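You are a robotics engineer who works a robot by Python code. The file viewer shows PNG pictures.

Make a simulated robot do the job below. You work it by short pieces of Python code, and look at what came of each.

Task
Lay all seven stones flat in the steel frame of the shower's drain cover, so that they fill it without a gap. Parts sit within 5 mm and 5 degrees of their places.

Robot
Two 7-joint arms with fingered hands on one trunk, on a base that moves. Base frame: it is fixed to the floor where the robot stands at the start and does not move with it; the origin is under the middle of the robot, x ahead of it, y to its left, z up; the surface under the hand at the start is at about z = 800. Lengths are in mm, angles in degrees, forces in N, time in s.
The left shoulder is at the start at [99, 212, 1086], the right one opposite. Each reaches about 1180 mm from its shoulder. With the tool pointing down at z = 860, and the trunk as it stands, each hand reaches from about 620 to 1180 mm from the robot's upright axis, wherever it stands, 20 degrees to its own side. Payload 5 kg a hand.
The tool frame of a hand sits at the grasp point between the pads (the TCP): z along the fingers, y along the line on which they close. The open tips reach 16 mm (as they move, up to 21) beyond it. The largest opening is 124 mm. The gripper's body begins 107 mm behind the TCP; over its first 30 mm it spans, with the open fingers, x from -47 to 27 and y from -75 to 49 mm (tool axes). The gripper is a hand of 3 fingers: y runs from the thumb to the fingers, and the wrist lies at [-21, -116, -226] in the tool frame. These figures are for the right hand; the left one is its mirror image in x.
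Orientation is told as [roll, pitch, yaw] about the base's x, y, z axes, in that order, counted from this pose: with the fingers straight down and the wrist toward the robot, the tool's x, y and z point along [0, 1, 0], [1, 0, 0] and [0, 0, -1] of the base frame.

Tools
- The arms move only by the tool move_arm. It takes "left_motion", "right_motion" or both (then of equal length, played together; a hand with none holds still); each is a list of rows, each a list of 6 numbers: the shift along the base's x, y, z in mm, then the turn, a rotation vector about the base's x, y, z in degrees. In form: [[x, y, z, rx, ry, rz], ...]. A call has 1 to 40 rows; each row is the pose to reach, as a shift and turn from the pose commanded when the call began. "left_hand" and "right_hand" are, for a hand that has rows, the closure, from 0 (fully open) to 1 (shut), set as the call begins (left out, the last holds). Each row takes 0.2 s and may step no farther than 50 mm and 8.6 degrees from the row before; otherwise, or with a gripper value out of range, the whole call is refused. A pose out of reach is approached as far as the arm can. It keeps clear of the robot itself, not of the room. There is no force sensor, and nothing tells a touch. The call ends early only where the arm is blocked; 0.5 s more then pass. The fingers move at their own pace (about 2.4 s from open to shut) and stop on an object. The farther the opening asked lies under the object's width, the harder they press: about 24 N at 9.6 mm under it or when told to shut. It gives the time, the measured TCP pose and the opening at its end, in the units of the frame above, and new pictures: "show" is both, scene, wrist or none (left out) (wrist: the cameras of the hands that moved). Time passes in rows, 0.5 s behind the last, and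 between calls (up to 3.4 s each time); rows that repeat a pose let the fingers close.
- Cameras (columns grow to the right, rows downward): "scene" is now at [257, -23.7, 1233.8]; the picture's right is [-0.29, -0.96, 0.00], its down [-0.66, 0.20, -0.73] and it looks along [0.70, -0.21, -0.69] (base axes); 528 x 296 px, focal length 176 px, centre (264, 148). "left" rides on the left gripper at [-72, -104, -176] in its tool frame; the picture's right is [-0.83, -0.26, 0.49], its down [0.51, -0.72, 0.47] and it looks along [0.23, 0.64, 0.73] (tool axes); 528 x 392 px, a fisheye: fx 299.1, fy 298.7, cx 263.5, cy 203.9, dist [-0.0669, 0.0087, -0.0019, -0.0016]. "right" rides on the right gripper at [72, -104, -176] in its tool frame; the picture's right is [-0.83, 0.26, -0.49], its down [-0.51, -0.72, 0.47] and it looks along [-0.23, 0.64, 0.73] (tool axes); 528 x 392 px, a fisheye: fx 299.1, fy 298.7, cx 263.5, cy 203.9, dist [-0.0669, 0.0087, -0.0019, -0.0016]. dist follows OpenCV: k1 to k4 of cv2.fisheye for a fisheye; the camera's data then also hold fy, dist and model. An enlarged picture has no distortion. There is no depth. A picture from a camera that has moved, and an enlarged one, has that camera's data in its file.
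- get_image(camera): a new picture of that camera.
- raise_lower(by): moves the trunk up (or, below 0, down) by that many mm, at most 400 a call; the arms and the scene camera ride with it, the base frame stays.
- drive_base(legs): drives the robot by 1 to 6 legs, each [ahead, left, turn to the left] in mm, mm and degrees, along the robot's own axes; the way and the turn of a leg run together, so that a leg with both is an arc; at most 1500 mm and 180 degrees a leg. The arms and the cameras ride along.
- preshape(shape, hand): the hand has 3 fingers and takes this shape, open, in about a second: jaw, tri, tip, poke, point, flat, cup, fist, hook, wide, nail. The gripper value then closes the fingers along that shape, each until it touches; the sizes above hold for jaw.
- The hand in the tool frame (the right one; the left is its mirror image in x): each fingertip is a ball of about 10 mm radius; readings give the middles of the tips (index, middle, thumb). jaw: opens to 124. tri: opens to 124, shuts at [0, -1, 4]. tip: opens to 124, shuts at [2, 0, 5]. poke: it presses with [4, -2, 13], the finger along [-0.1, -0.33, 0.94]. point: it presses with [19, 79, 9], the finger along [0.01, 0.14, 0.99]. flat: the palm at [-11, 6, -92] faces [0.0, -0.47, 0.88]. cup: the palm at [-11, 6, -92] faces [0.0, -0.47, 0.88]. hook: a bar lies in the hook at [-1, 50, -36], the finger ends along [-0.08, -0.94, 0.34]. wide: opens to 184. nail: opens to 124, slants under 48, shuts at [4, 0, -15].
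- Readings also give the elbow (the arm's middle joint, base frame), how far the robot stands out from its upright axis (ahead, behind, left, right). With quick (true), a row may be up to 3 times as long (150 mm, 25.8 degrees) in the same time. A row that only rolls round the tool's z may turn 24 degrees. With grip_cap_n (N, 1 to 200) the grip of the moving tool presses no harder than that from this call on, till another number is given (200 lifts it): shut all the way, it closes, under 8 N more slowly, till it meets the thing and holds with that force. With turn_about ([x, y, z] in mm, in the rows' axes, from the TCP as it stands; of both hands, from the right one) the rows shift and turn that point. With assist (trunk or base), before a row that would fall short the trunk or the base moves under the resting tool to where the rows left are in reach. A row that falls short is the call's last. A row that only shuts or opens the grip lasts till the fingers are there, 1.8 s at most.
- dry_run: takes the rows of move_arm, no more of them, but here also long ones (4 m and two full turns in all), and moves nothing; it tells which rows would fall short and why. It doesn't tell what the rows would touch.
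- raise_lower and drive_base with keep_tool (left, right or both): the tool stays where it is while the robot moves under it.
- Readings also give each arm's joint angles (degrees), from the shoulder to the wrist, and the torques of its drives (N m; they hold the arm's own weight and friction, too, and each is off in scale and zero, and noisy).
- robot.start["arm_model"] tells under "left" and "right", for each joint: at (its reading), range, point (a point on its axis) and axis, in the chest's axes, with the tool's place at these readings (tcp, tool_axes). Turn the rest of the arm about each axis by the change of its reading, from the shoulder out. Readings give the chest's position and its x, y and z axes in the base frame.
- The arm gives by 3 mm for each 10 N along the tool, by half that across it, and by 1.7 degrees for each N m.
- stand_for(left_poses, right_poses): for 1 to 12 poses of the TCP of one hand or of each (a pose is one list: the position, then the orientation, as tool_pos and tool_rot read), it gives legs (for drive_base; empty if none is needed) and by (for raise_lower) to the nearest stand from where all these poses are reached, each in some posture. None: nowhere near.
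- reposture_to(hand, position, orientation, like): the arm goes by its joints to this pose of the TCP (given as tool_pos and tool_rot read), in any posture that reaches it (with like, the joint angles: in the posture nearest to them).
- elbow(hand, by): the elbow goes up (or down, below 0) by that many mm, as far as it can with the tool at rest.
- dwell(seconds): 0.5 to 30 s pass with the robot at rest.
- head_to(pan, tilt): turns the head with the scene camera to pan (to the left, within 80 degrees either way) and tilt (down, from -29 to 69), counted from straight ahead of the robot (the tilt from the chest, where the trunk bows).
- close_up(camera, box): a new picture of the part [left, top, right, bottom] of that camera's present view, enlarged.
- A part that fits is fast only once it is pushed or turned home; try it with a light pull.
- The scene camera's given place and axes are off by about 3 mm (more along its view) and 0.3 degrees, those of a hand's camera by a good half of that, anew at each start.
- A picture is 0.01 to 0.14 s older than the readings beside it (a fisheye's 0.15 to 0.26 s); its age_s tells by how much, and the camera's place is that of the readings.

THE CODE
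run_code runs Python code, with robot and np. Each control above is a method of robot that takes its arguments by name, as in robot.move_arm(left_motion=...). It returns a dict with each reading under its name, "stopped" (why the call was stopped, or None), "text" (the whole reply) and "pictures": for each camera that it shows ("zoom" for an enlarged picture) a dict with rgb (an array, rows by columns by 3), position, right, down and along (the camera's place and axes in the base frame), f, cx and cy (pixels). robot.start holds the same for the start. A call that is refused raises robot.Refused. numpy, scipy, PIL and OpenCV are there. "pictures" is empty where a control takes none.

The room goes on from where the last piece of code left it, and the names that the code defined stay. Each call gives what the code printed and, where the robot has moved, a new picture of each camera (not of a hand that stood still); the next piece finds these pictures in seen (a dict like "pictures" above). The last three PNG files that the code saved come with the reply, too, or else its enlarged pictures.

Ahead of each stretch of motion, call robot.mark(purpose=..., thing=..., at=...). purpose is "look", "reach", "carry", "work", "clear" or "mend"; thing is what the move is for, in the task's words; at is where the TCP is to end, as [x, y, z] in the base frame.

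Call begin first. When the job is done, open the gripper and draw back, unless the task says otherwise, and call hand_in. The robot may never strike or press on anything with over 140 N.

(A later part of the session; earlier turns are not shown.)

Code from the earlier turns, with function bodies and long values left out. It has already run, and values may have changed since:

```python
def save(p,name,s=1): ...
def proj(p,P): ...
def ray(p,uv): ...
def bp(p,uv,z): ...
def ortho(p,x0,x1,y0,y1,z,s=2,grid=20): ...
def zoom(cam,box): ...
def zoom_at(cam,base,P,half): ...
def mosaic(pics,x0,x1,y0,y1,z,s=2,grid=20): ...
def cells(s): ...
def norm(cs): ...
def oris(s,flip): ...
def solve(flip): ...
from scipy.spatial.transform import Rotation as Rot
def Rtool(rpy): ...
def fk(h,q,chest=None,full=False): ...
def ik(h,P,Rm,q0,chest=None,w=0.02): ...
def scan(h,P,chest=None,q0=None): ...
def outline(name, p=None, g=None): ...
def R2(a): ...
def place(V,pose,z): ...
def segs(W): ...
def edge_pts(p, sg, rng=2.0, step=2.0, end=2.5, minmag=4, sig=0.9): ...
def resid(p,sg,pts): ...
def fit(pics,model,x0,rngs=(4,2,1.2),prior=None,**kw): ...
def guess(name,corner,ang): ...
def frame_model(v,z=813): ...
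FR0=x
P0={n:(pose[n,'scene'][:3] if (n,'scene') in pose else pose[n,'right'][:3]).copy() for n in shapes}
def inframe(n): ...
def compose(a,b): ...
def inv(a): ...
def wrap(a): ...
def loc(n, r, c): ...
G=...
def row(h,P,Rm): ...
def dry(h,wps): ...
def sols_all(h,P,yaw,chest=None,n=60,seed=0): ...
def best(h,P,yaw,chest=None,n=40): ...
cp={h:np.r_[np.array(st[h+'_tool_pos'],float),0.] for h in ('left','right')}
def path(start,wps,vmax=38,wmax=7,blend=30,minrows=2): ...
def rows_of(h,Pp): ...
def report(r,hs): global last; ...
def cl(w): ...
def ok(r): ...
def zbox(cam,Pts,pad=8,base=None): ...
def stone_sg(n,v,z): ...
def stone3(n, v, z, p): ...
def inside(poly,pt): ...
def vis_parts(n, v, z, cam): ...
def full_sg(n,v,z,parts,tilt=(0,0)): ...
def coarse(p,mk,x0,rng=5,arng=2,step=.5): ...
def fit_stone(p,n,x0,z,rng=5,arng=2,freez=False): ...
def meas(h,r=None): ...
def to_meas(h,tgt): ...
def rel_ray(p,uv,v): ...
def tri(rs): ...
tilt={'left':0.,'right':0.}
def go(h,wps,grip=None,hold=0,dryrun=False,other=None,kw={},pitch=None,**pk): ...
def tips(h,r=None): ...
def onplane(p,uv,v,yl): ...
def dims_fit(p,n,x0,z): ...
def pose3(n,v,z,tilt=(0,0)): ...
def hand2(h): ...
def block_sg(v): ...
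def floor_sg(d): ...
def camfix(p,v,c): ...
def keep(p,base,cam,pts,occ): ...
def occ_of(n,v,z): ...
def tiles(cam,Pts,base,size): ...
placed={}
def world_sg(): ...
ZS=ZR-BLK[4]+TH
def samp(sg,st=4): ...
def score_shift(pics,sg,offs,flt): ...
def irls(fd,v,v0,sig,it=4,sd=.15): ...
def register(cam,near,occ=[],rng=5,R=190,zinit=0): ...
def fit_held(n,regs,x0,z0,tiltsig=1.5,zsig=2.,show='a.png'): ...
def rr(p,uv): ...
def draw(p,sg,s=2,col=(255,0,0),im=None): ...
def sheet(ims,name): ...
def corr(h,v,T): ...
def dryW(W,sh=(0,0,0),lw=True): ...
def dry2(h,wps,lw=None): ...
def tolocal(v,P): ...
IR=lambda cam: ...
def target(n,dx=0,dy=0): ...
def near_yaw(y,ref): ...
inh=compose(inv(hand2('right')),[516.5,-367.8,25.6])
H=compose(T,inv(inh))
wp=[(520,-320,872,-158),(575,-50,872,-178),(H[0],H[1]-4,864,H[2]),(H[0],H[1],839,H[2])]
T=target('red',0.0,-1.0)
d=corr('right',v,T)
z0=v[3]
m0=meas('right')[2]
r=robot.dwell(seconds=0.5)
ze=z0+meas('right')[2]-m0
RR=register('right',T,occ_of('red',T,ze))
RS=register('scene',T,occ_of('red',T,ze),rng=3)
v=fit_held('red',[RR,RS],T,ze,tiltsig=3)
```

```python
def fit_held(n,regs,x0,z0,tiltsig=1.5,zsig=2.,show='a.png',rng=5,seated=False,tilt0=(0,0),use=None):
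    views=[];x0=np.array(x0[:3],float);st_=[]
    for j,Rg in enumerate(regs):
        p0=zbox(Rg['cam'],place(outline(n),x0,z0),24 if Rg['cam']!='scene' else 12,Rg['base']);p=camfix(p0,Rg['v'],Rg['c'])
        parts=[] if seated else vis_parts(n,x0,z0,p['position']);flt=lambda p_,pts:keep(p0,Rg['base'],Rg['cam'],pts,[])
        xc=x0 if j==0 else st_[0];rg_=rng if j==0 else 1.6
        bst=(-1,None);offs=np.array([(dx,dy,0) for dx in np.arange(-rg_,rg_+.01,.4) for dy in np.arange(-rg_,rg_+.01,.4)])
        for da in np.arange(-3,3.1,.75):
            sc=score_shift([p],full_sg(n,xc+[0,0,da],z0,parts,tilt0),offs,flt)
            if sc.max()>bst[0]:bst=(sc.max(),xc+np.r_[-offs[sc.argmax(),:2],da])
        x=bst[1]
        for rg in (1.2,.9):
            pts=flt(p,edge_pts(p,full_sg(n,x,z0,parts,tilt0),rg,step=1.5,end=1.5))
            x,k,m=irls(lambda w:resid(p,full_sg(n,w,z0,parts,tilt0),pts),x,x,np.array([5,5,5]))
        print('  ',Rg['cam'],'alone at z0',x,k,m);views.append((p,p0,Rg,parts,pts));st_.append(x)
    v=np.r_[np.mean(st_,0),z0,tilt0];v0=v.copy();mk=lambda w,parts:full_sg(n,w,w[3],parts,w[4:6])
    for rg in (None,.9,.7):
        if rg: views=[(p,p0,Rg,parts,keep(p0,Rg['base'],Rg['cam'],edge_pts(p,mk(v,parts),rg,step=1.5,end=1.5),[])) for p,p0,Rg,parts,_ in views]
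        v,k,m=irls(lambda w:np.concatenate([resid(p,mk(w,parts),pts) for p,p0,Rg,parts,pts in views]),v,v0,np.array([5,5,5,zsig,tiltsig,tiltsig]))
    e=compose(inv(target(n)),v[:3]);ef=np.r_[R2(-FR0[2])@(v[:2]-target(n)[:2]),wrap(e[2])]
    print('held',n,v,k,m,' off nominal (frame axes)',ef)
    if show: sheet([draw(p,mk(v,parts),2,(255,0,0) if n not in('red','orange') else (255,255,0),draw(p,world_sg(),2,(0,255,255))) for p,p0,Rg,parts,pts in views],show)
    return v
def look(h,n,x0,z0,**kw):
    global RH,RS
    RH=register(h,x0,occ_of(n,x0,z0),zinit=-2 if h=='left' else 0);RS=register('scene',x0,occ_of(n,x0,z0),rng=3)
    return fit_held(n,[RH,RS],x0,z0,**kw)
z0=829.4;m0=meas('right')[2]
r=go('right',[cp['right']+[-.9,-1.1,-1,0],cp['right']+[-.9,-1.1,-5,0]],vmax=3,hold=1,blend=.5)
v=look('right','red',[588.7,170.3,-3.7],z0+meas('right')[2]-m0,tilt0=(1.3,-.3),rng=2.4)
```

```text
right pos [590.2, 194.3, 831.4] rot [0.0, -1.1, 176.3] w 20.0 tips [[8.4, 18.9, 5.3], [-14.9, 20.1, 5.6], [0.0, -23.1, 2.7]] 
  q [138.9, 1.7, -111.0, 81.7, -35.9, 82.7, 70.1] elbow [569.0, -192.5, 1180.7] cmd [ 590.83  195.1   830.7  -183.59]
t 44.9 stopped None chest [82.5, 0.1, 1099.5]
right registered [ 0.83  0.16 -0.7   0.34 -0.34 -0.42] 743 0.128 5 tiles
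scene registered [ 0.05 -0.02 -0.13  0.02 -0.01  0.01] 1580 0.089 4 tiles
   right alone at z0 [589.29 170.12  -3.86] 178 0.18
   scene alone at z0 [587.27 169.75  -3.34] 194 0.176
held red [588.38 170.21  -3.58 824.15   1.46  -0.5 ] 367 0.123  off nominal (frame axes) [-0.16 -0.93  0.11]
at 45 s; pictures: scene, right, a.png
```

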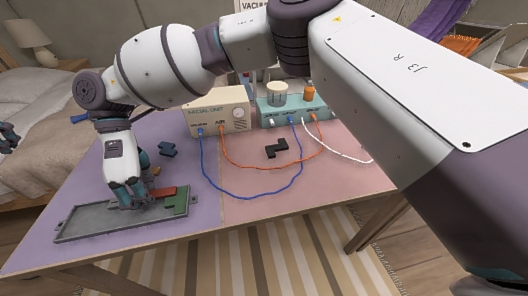

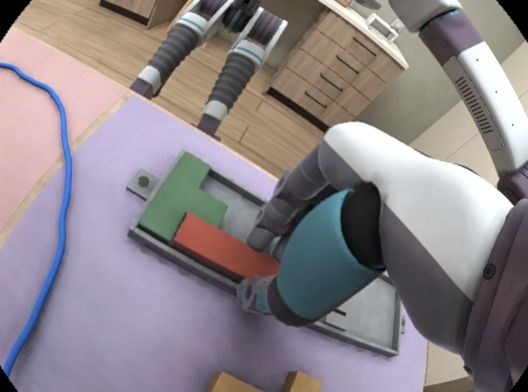

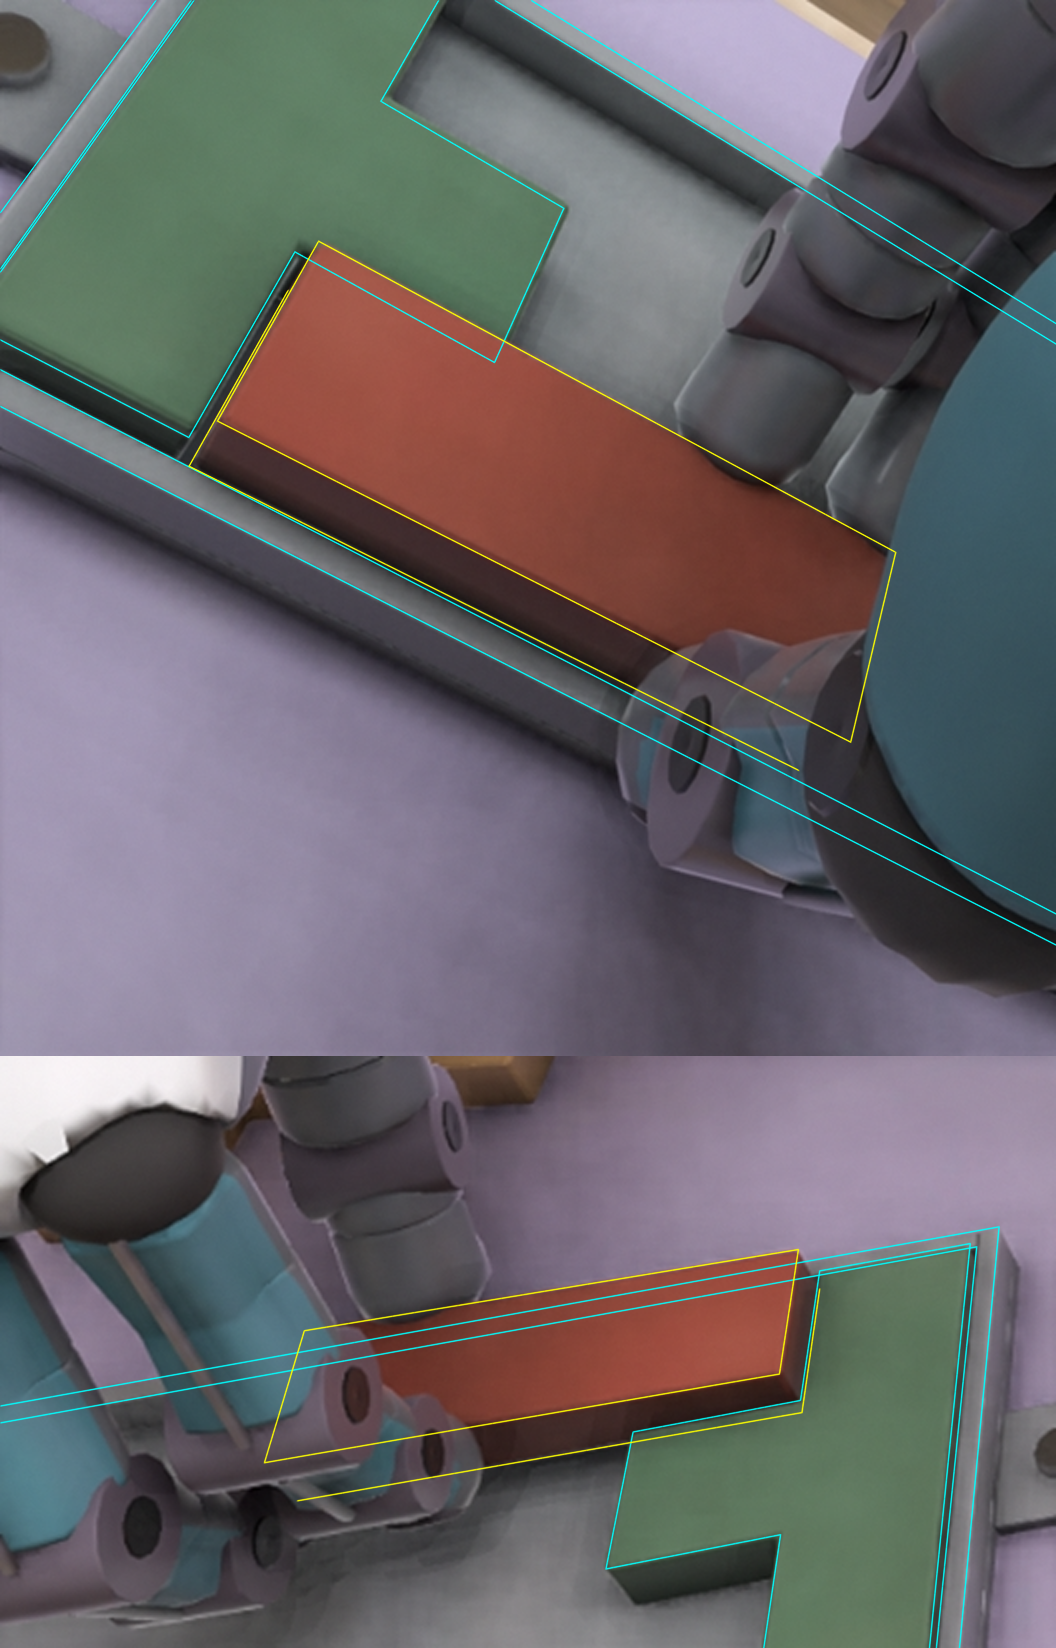

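```python
r=go('right',[cp['right']+[0,-.3,-1.8,0]],vmax=2)
robot.mark(purpose='clear',thing='red bar stone',at=[590,195,870])
r=go('right',[],grip=cl(38),hold=3)
v=look('right','red',[588.5,170.2,-3.7],ZS,seated=True,rng=3)
```

```text
right pos [590.1, 194.4, 830.0] rot [0.0, -1.1, 176.3] w 20.0 tips [[8.4, 18.9, 5.3], [-14.9, 20.1, 5.6], [0.0, -23.1, 2.7]] 
  q [138.8, 1.7, -111.1, 81.6, -35.9, 82.7, 70.1] elbow [569.0, -191.9, 1178.9] cmd [ 590.83  194.8   828.9  -183.59]
t 45.6 stopped None chest [82.6, 0.1, 1099.5]
right pos [590.3, 194.8, 830.1] rot [0.0, -1.1, 176.3] w 36.2 tips [[7.8, 29.7, 5.0], [-14.9, 28.0, 5.2], [-0.1, -30.0, 3.8]] 
  q [138.8, 1.6, -111.1, 81.5, -36.0, 82.7, 70.1] elbow [569.2, -190.8, 1178.2] cmd [ 590.83  194.8   828.9  -183.59]
t 47.4 stopped None chest [82.4, 0.1, 1099.5]
right registered [ 1.14 -0.51 -0.39 -0.    0.23 -0.11] 823 0.137 5 tiles
scene registered [-0.01 -0.06  0.06 -0.01 -0.01 -0.  ] 1640 0.089 4 tiles
   right alone at z0 [589.4  171.05  -3.29] 128 0.123
   scene alone at z0 [589.74 171.56  -3.18] 130 0.073
held red [589.56 171.31  -3.28 816.48   0.04   0.49] 255 0.067  off nominal (frame axes) [0.96 0.24 0.41]
at 47 s; pictures: scene, right, a.png
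```

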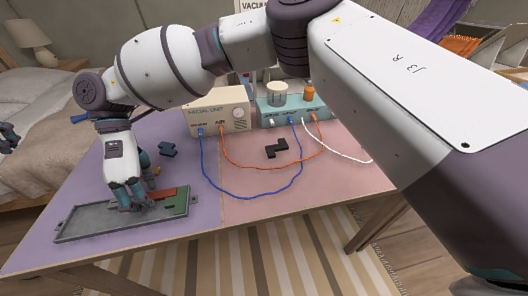

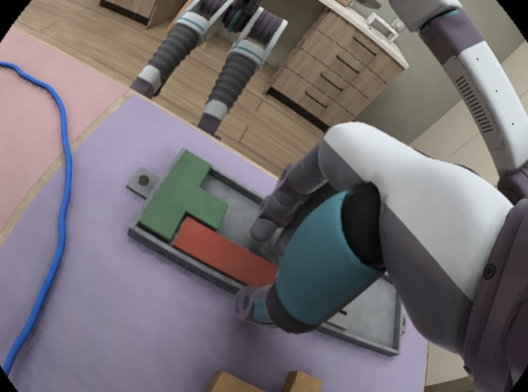

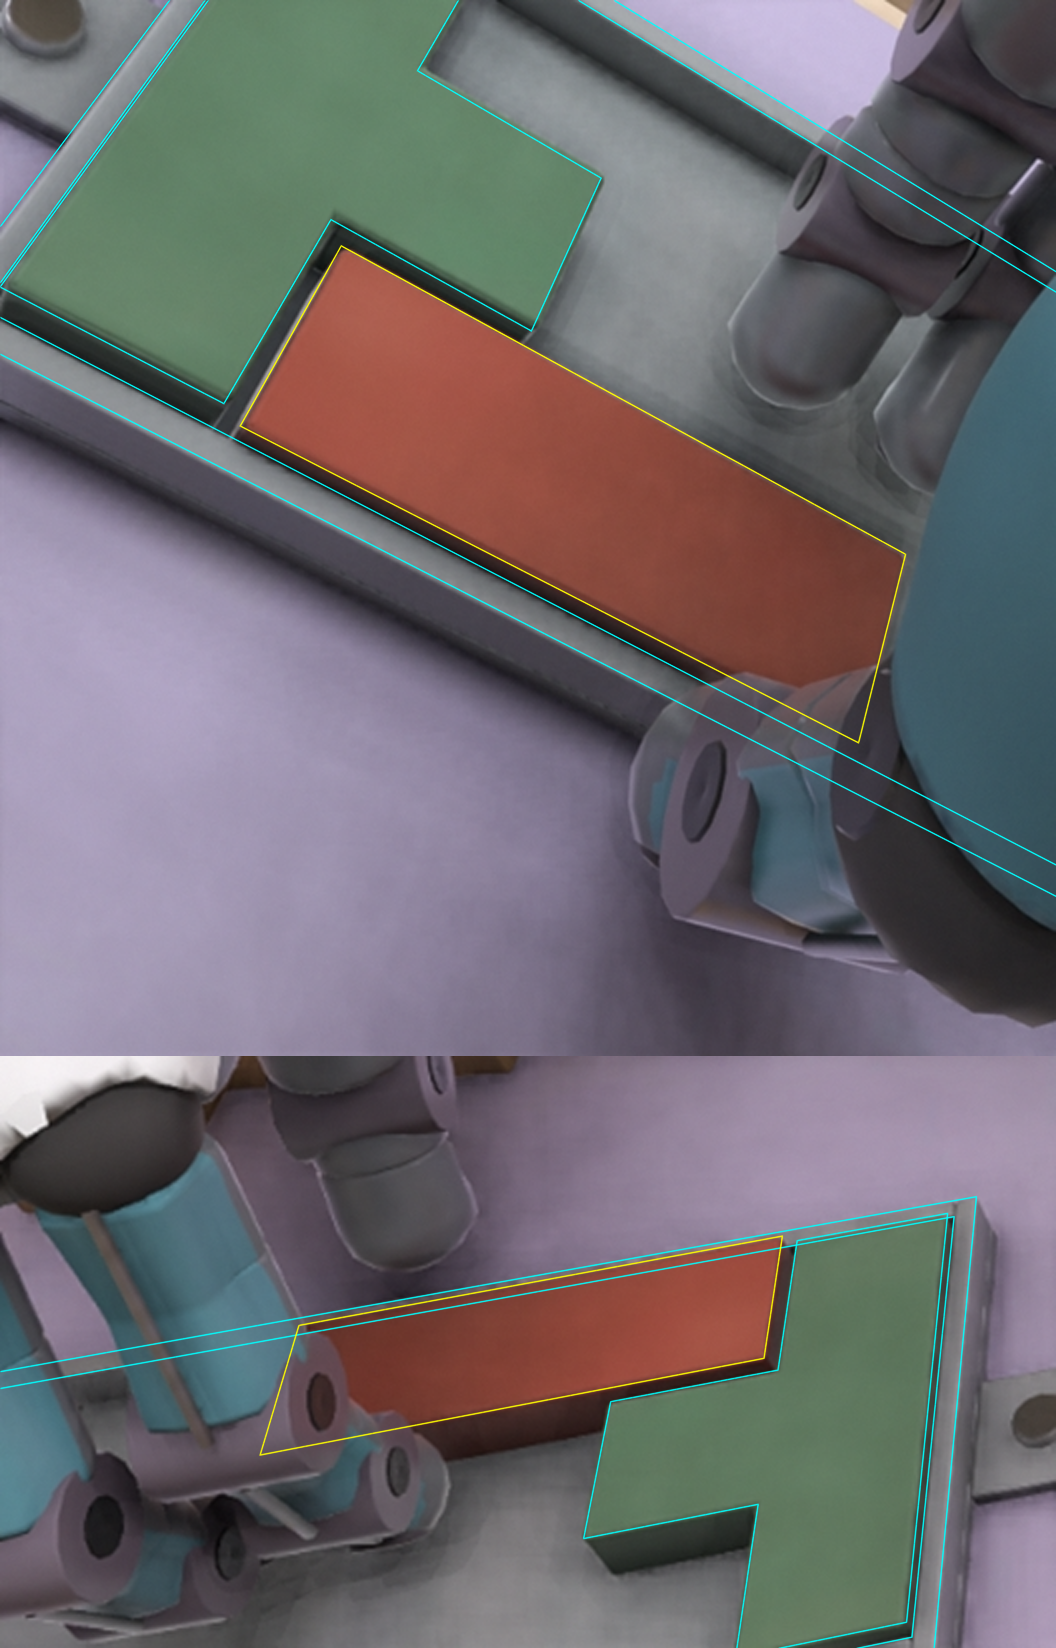

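```python
def fr(dx,dy,dz=0,da=0): return np.r_[R2(FR0[2])@np.array([dx,dy],float),dz,da]
robot.mark(purpose='work',thing='red bar stone',at=[600,189,824])
c0=cp['right'].copy()
r=go('right',[c0+fr(5,0,-6),c0+fr(9.6,0,-6),c0+fr(9.6,-4.2,-6)],vmax=3.5,blend=1,hold=1)
v=look('right','red',[589.6,169.5,-3.7],ZS,seated=True,rng=2.4)
```

```text
right pos [599.5, 190.5, 823.7] rot [0.0, -1.1, 176.3] w 38.9 tips [[7.8, 29.7, 5.0], [-16.9, 29.7, 5.4], [-0.1, -30.0, 3.8]] 
  q [138.2, 1.8, -111.3, 80.5, -36.4, 83.3, 69.2] elbow [568.0, -191.5, 1174.3] cmd [ 600.13  189.99  822.9  -183.59]
t 49.6 stopped None chest [82.3, 0.1, 1099.5]
right registered [-0.43  0.19 -0.36 -0.04  0.03 -0.29] 890 0.096 5 tiles
scene registered [ 0.07  0.03 -0.27  0.03  0.    0.01] 1596 0.117 4 tiles
   right alone at z0 [589.38 170.44  -3.88] 97 0.064
   scene alone at z0 [589.95 171.25  -3.61] 126 0.116
held red [589.63 170.87  -3.73 816.64  -0.09   0.51] 221 0.048  off nominal (frame axes) [ 1.06 -0.2  -0.03]
at 50 s; pictures: scene, right, a.png
```

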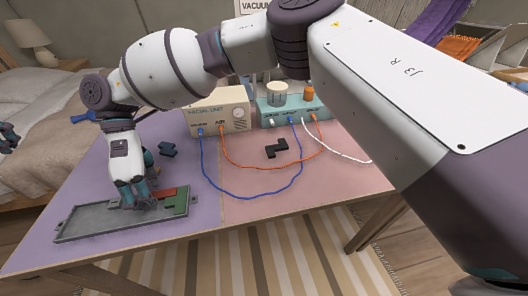

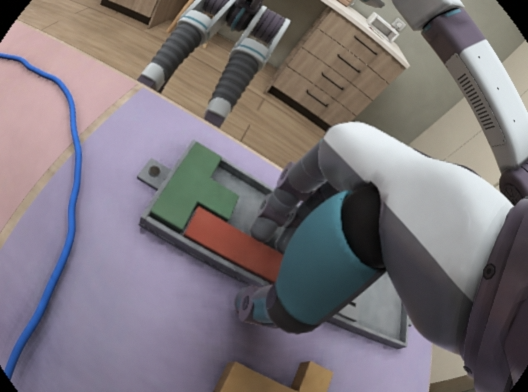

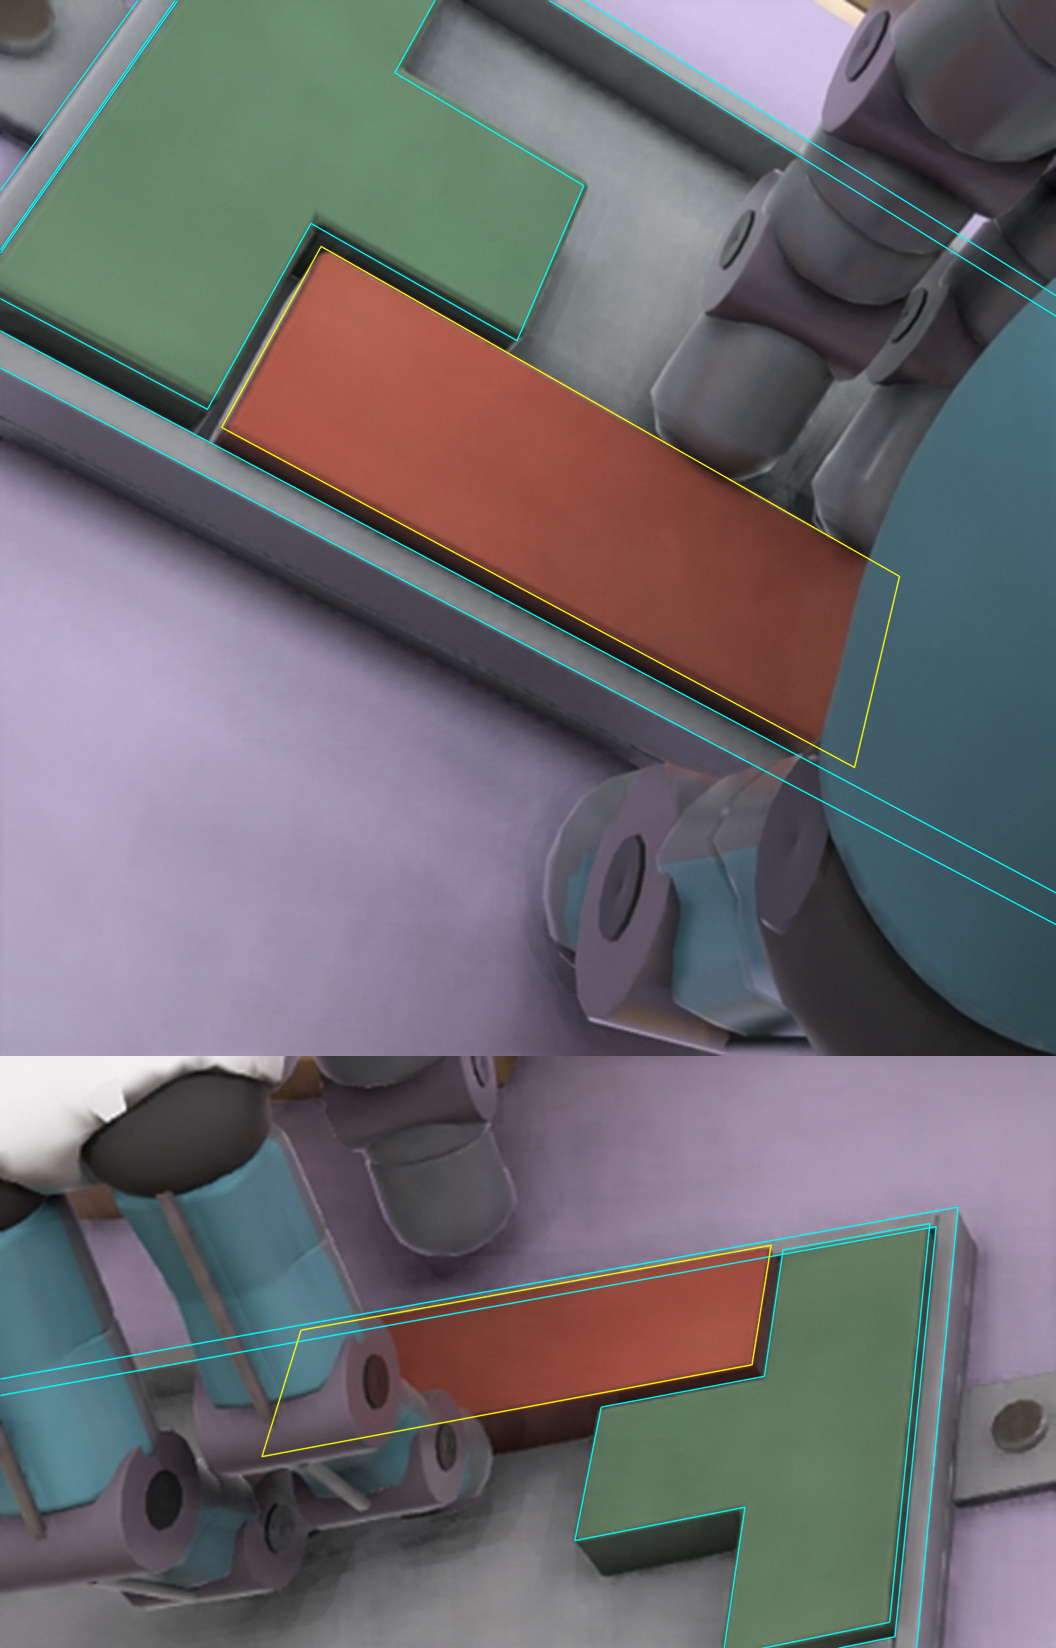

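```python
r=go('right',[cp['right']+fr(0,-4)],vmax=3,hold=1)
v=look('right','red',[589.6,169.5,-3.7],ZS,seated=True,rng=2.4)
```

```text
right pos [598.5, 187.5, 823.1] rot [0.1, -1.3, 176.3] w 37.9 tips [[7.8, 29.7, 5.0], [-14.4, 28.9, 5.0], [-0.1, -30.0, 3.8]] 
  q [138.2, 2.2, -111.4, 80.9, -36.5, 83.2, 69.2] elbow [568.9, -197.0, 1171.8] cmd [ 599.88  185.99  822.9  -183.59]
t 50.7 stopped None chest [82.2, 0.2, 1099.5]
right registered [ 0.96 -0.76 -0.77  0.28  0.15 -0.05] 696 0.133 5 tiles
scene registered [ 0.13  0.04 -0.15  0.01 -0.   -0.01] 1580 0.089 4 tiles
   right alone at z0 [590.02 170.29  -3.73] 94 0.1
   scene alone at z0 [589.78 171.14  -3.11] 128 0.128
held red [590.   171.09  -3.64 816.19   0.05   0.87] 219 0.074  off nominal (frame axes) [1.41 0.05 0.05]
at 51 s; pictures: scene, right, a.png
```

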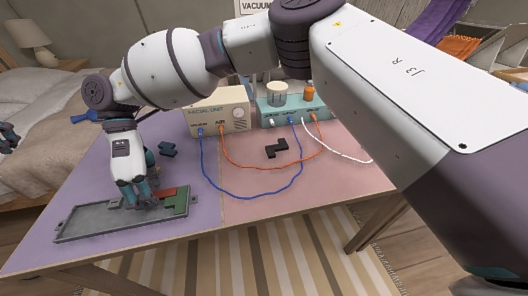

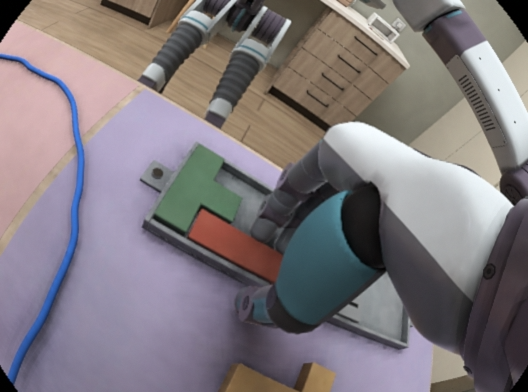

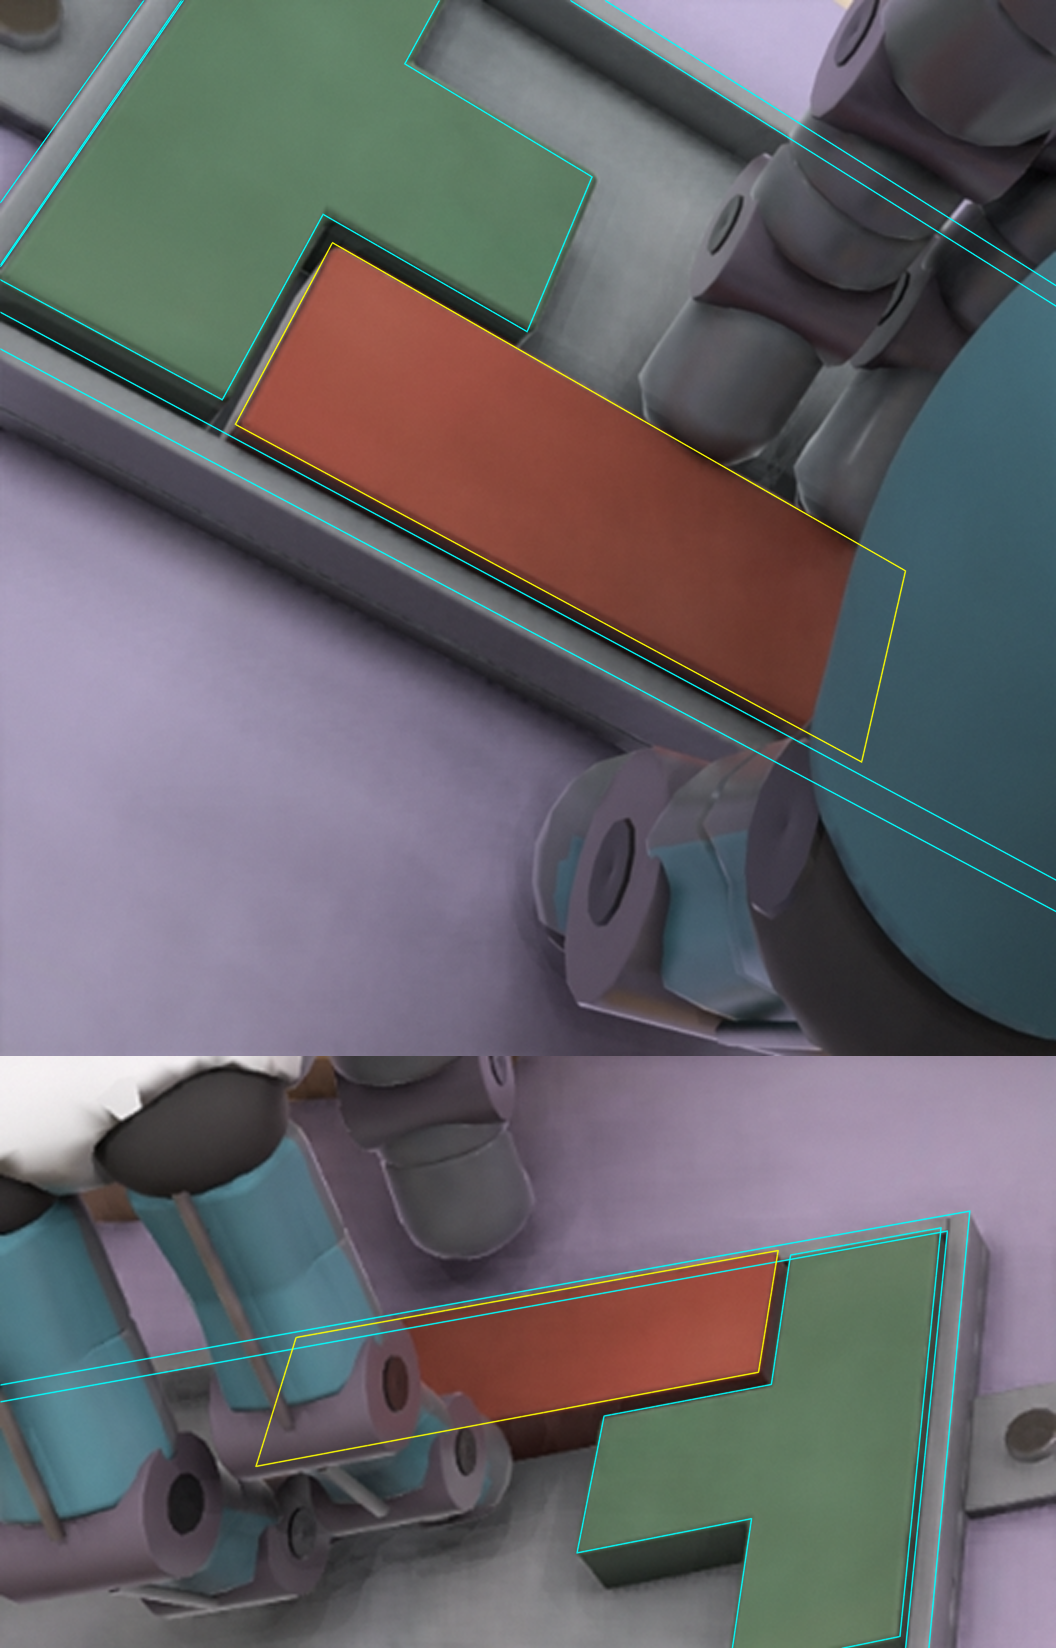

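```python
placed['red']=np.array([589.7,170.6,-3.7])
def go(h,wps,grip=None,hold=0,dryrun=False,other=None,kw={},pitch=None,**pk):
    Pp=path(cp[h],wps,**pk) if wps else np.array([cp[h]])
    n0=len(Pp);Pp=np.array(list(Pp)+[Pp[-1]]*hold);M={h:Pp};a=dict(kw)
    if other:
        o='left' if h=='right' else 'right';M[o]=path(cp[o],other[0],**pk);n=max(len(v) for v in M.values())
        M={k:np.array(list(v)+[v[-1]]*(n-len(v))) for k,v in M.items()}
        if len(other)>1 and not dryrun:a[o+'_hand']=other[1]
    for k,v in M.items():
        t1=pitch if (k==h and pitch is not None) else tilt[k];Ra=Rtool([0,tilt[k],cp[k][3]]);rows=[]
        for i,p in enumerate(v):
            if t1==tilt[k]: rv=np.array([0,0,p[3]-cp[k][3]])
            else:
                Rb=Rtool([0,tilt[k]+(t1-tilt[k])*min(1,(i+1)/max(1,n0*.7)),p[3]]);rv=Rot.from_matrix(Rb@Ra.T).as_rotvec(degrees=True)
            rows.append(np.r_[p[:3]-cp[k][:3],rv].round(3).tolist())
        a[k+'_motion']=rows
    if dryrun:
        r=robot.dry_run(**{k:v for k,v in a.items() if k.endswith('motion')});print(len(Pp),'rows:',r['text'].split('\n')[0][:500]);return r
    if grip is not None:a[h+'_hand']=float(grip)
    r=robot.move_arm(**a)
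    if pitch is not None: tilt[h]=pitch
    for k,v in M.items():
        if r['stopped'] is None: cp[k]=v[-1].copy()
        else: cp[k]=np.r_[r[k+'_tool_pos'],near_yaw(r[k+'_tool_rot'][2],v[-1][3])];tilt[k]=r[k+'_tool_rot'][1]
    report(r,M)
    if r['stopped'] is not None: print(r['text'][:700])
    return r
Gt=np.r_[loc('white',0,0)+[3,0],0];a=compose(P0['white'],Gt);print(a)
c=cp['right']
rp=[c+fr(-4,0,4),c+fr(-4,0,50),(620,-50,890,-110),(605,-400,885,-5),(a[0],a[1],880,a[2]),(a[0],a[1],855,a[2])]
r=go('right',rp,dryrun=True,wmax=8)
G['white']=np.r_[loc('white',.5,1.8),0];Tn=compose(target('white'),G['white']);print(Tn)
W=[tuple(p) for p in path(cp['right'],rp,wmax=8)[::2]]+[(a[0],a[1],817,a[2]),(645,-435,818,8),(637,-490,818,8),(637,-480,870,8),(630,-200,875,0),(610,100,875,-4),(Tn[0],Tn[1],865,-3.7),(Tn[0],Tn[1],828,-3.7)]
print(len(W));r=dry2('right',W)
```

```text
[ 596.18 -508.03   16.6 ]
30 rows: right hand would fall short: row 29 (row 29: joint 7 at its end (1 is at the shoulder); short by 8.0 mm and 1.0 degrees; another posture of the arm reaches the last pose; with assist the robot looks for a place from which the rows are in reach)
[584.03 316.55  -3.69]
23
right hand would fall short: row 15 (row 15: joint 7 at its end (1 is at the shoulder); short by 5.0 mm and 1.0 degrees; another posture of the arm reaches the last pose; with assist the robot looks for a place from which the rows are in reach)
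at 51 s; pictures: scene
```

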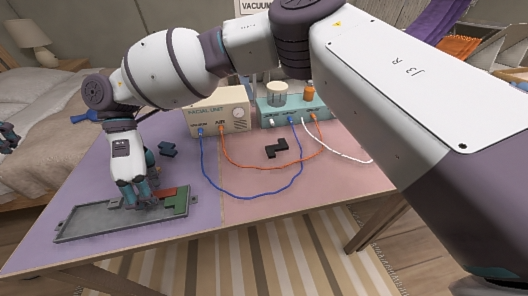

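```python
rp=[c+fr(-4,0,4),c+fr(-4,0,45),(625,-50,872,-110),(610,-400,862,-12),(a[0]+2,a[1]+8,856,10),(a[0],a[1],848,a[2]-1.5)]
r=go('right',rp,dryrun=True,wmax=8,blend=14)
if ok(r):
    robot.mark(purpose='reach',thing='white N stone',at=[a[0],a[1],817])
    r=go('right',rp,wmax=8,blend=14,hold=1,grip=cl(39))
    zr=zbox('right',place(outline('white'),P0['white'],812),24);xr,k,m,sg=fit_stone(zr,'white',P0['white'],812.6,5,2);print(xr,k,m);save(draw(zr,sg),'a.png')
    zs=zbox('scene',place(outline('white'),P0['white'],812),14);save(zs,'b.png',2)
```

```text
29 rows: every row is in reach
right pos [594.0, -508.1, 848.4] rot [0.0, -1.5, 15.0] w 39.2 tips [[7.8, 29.7, 5.0], [-14.6, 29.5, 5.2], [0.4, -30.8, 4.2]] 
  q [147.0, 99.6, -110.3, 120.7, -97.9, 53.8, -171.9] elbow [61.2, -689.9, 1056.8] cmd [ 596.18 -508.03  848.     15.1 ]
t 56.8 stopped None chest [83.3, -0.2, 1097.7]
[ 596.96 -557.17   18.23] 156 0.24
at 57 s; pictures: scene, right, a.png, b.png
```

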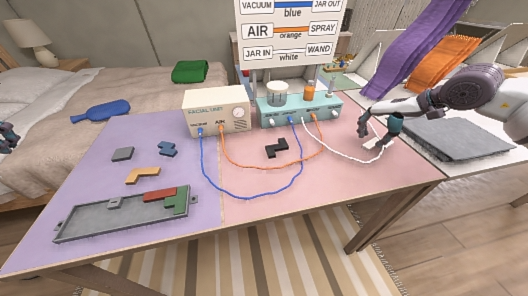

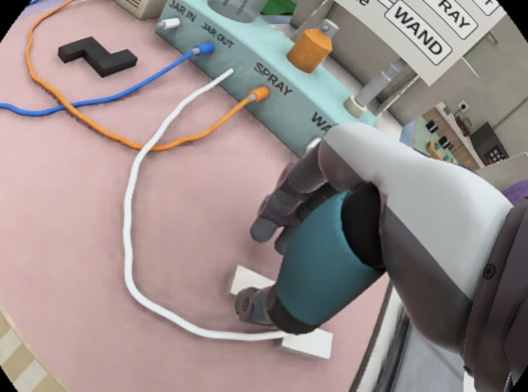

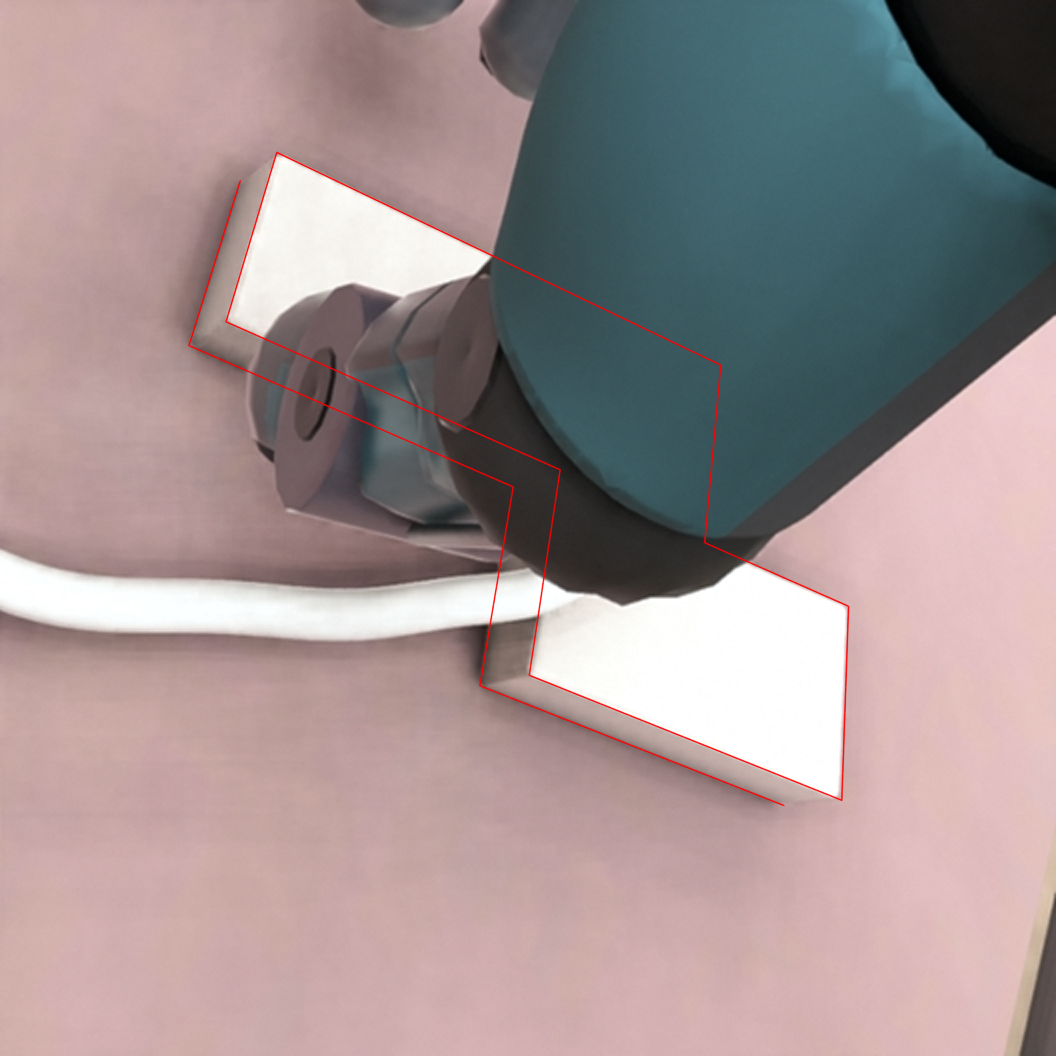

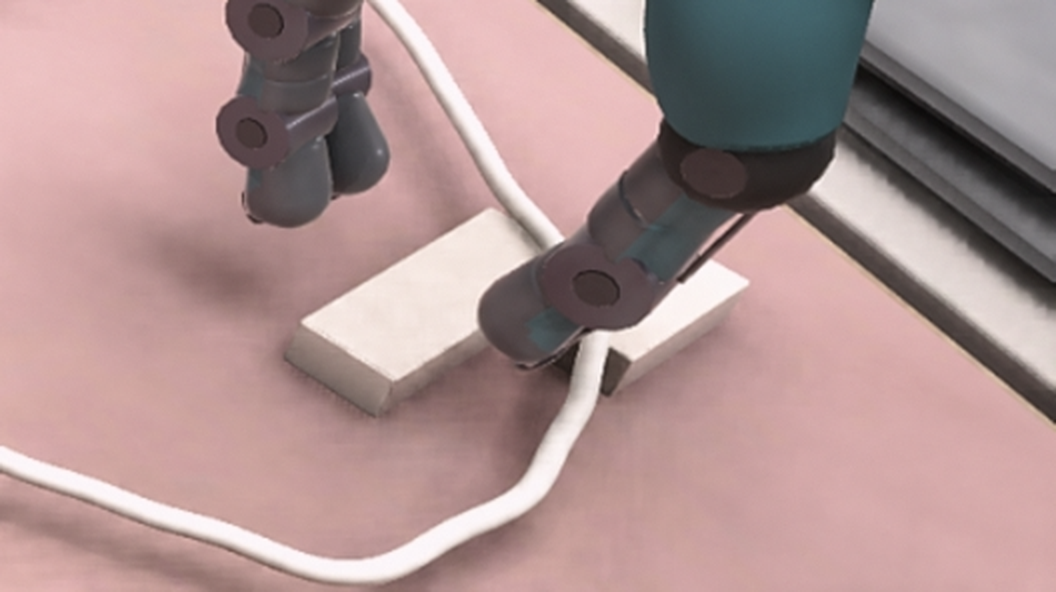

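```python
xr2=fit_stone(zr,'white',xr,812.6,0,freez=True);print(xr2[:3])
xs,k,m,sg=fit_stone(zs,'white',P0['white'],812.6,3,2);print(xs,k,m)
hr=[(20,592),(100,604),(200,605),(300,611),(380,611),(450,604),(520,594)]
hs=np.array([(300,567),(350,572),(400,563),(440,537),(480,521),(520,503),(540,475),(555,440),(578,405),(592,360),(596,340)],float)
hsd=np.stack([np.interp(np.linspace(0,10,200),range(11),hs[:,k]) for k in range(2)],1)
xr3=xr2[0]
for u in hr:
    o=rel_ray(zr,(np.array(u)+.5)/2-.5,xr3);o[0][2]+=812.6-xr3[3]
    c_=[tri([o,rel_ray(zs,(w+.5)/2-.5,xs)]) for w in hsd];j=np.argmin([q[1][0] for q in c_]);print(u,c_[j])
print([tolocal(xr,t) for t in tips('right')],outline('white'))
```

```text
(array([ 597.66, -557.65,   18.14,  811.25]), 157, 0.17)
[ 594.71 -553.44   16.54] 193 0.17
(20, 592) (array([-43.81,  74.1 , 816.65]), [0.01, 0.01])
(100, 604) (array([-37.17,  58.14, 797.12]), [0.0, 0.0])
(200, 605) (array([-23.66,  31.49, 762.07]), [0.03, 0.03])
(300, 611) (array([-34.13,  38.34, 815.48]), [0.02, 0.02])
(380, 611) (array([-30.8 ,  27.77, 816.42]), [0.01, 0.01])
(450, 604) (array([-26.82,  17.99, 816.6 ]), [0.07, 0.07])
(520, 594) (array([-22.27,   7.93, 817.01]), [0.06, 0.06])
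[array([ 42.75,  53.64, 844.18]), array([ 41.3 ,  31.29, 843.97]), array([-18.07,  49.66, 843.4 ])] [[ 24.44  57.86]
 [ -2.16  57.86]
 [ -2.16   2.16]
 [-30.01   2.16]
 [-30.01 -52.29]
 [ -3.41 -52.29]
 [ -3.41 -24.44]
 [ 24.44 -24.44]]
at 57 s; pictures: none, as the robot has not moved
```

```python
a=compose(xr3[:3],[14.8,44.5,0]);print(a)
tg=to_meas('right',[a[0],a[1],817.3,15.0]);tg[2]=817.0;print(tg)
wp=[np.r_[tg[:2],840,tg[3]],tg]
if ok(go('right',wp,vmax=10,dryrun=True)):
    r=go('right',wp,vmax=10,hold=1)
    zr=zbox('right',place(outline('white'),xr3,812),24);xr,k,m,sg=fit_stone(zr,'white',xr3[:3],811.5,3,2);print(xr,k,m);save(draw(zr,sg),'a.png')
    zs=zbox('scene',place(outline('white'),P0['white'],812),14);save(zs,'b.png',2);print([tolocal(xr,t) for t in tips('right')])
```

```text
[ 597.87 -510.76   18.14]
[ 600.05 -510.68  817.     15.1 ]
6 rows: every row is in reach
right pos [600.3, -511.5, 818.4] rot [0.0, -1.5, 14.9] w 39.2 tips [[7.8, 29.7, 5.0], [-14.6, 29.5, 5.2], [0.4, -30.8, 4.2]] 
  q [144.3, 98.8, -112.0, 119.5, -99.6, 49.8, -171.7] elbow [63.5, -689.7, 1058.0] cmd [ 600.05 -510.68  817.     15.1 ]
t 58.4 stopped None chest [83.3, -0.2, 1097.7]
[ 597.81 -557.12   16.5 ] 150 0.18
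[array([ 45.37,  50.  , 814.18]), array([ 44.55,  27.61, 813.97]), array([-15.31,  44.29, 813.4 ])]
at 58 s; pictures: scene, right, a.png, b.png
```

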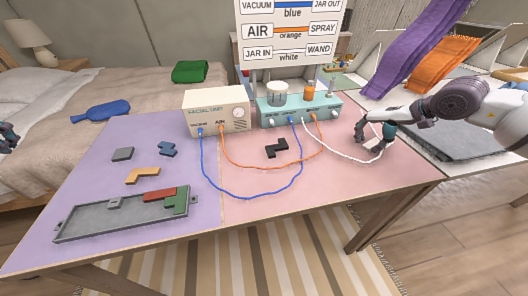

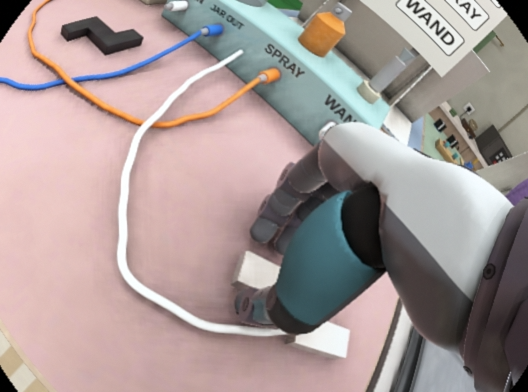

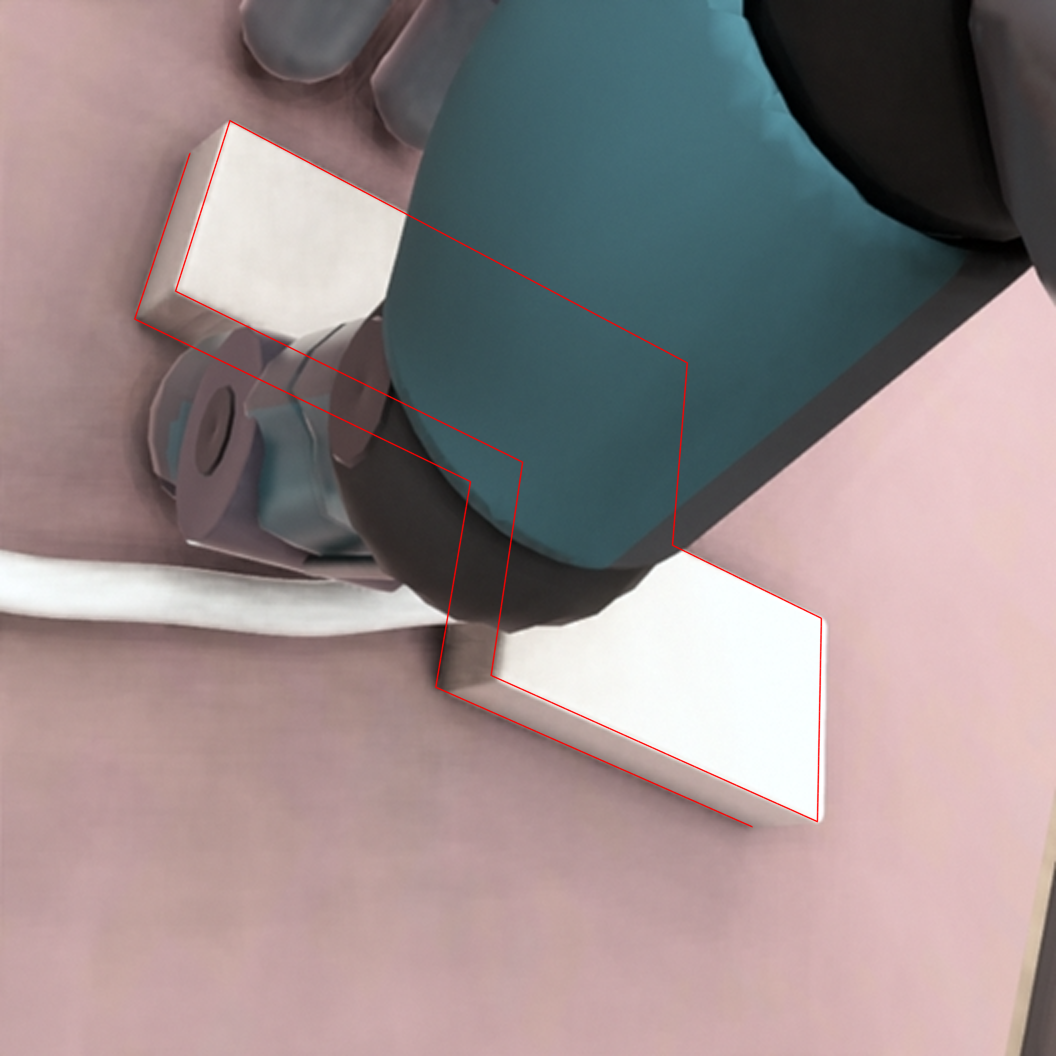

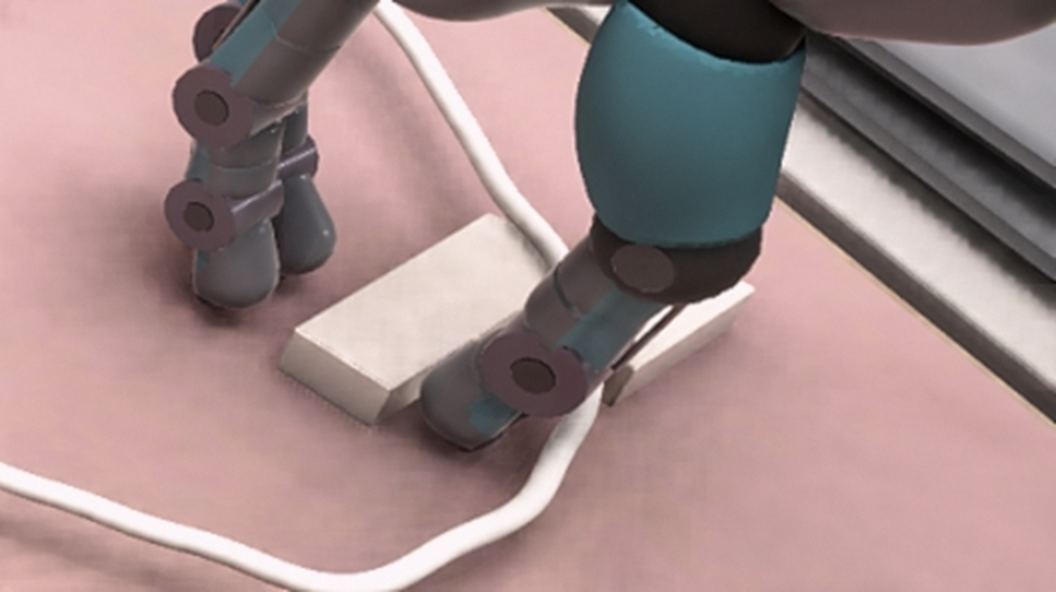

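```python
d=R2(16)@np.array([-2.5,0])
r=go('right',[cp['right']+[d[0],d[1],-.6,0]],grip=cl(12),hold=2,kw=dict(grip_cap_n=14))
if 17<r['right_grip_width']<27:
    robot.mark(purpose='work',thing='white N stone',at=[645,-435,818])
    h0=hand2('right');inh=compose(inv(h0),xr)
    r=go('right',[(645,-435,817.4,5)],vmax=14,hold=1)
    xe=compose(hand2('right'),inh)
    zr=zbox('right',place(outline('white'),xe,812),24);xr,k,m,sg=fit_stone(zr,'white',xe,811.5,5,3);print(xe,xr,k,m);save(draw(zr,sg),'a.png')
    zs=zbox('scene',place(outline('white'),xe,812),22);save(zs,'b.png',2);print([tolocal(xr,t) for t in tips('right')])
```

```text
right pos [598.5, -511.1, 817.6] rot [0.0, -1.5, 14.9] w 22.2 tips [[9.3, 19.8, 4.7], [-15.5, 20.2, 5.4], [0.0, -22.0, 2.5]] 
  q [144.1, 99.2, -111.8, 119.8, -99.6, 49.8, -171.9] elbow [61.7, -690.0, 1060.6] cmd [ 597.64 -511.37  816.4    15.1 ]
t 59.7 stopped None chest [83.2, -0.1, 1097.7]
right pos [644.0, -434.8, 818.6] rot [0.0, -1.7, 4.9] w 21.2 tips [[8.0, 18.8, 4.2], [-15.5, 20.2, 5.4], [0.2, -23.2, 2.8]] 
  q [140.7, 88.8, -110.8, 123.7, -116.4, 52.3, -141.1] elbow [142.1, -688.9, 1084.0] cmd [ 645.  -435.   817.4    5. ]
t 61.8 stopped None chest [83.4, -0.3, 1097.7]
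[ 635.33 -480.      6.5 ] [ 637.1  -480.55    5.65] 153 0.21
[array([ 30.39,  52.6 , 814.96]), array([ 31.52,  29.08, 813.8 ]), array([-11.73,  45.35, 815.11])]
at 62 s; pictures: scene, right, a.png, b.png
```

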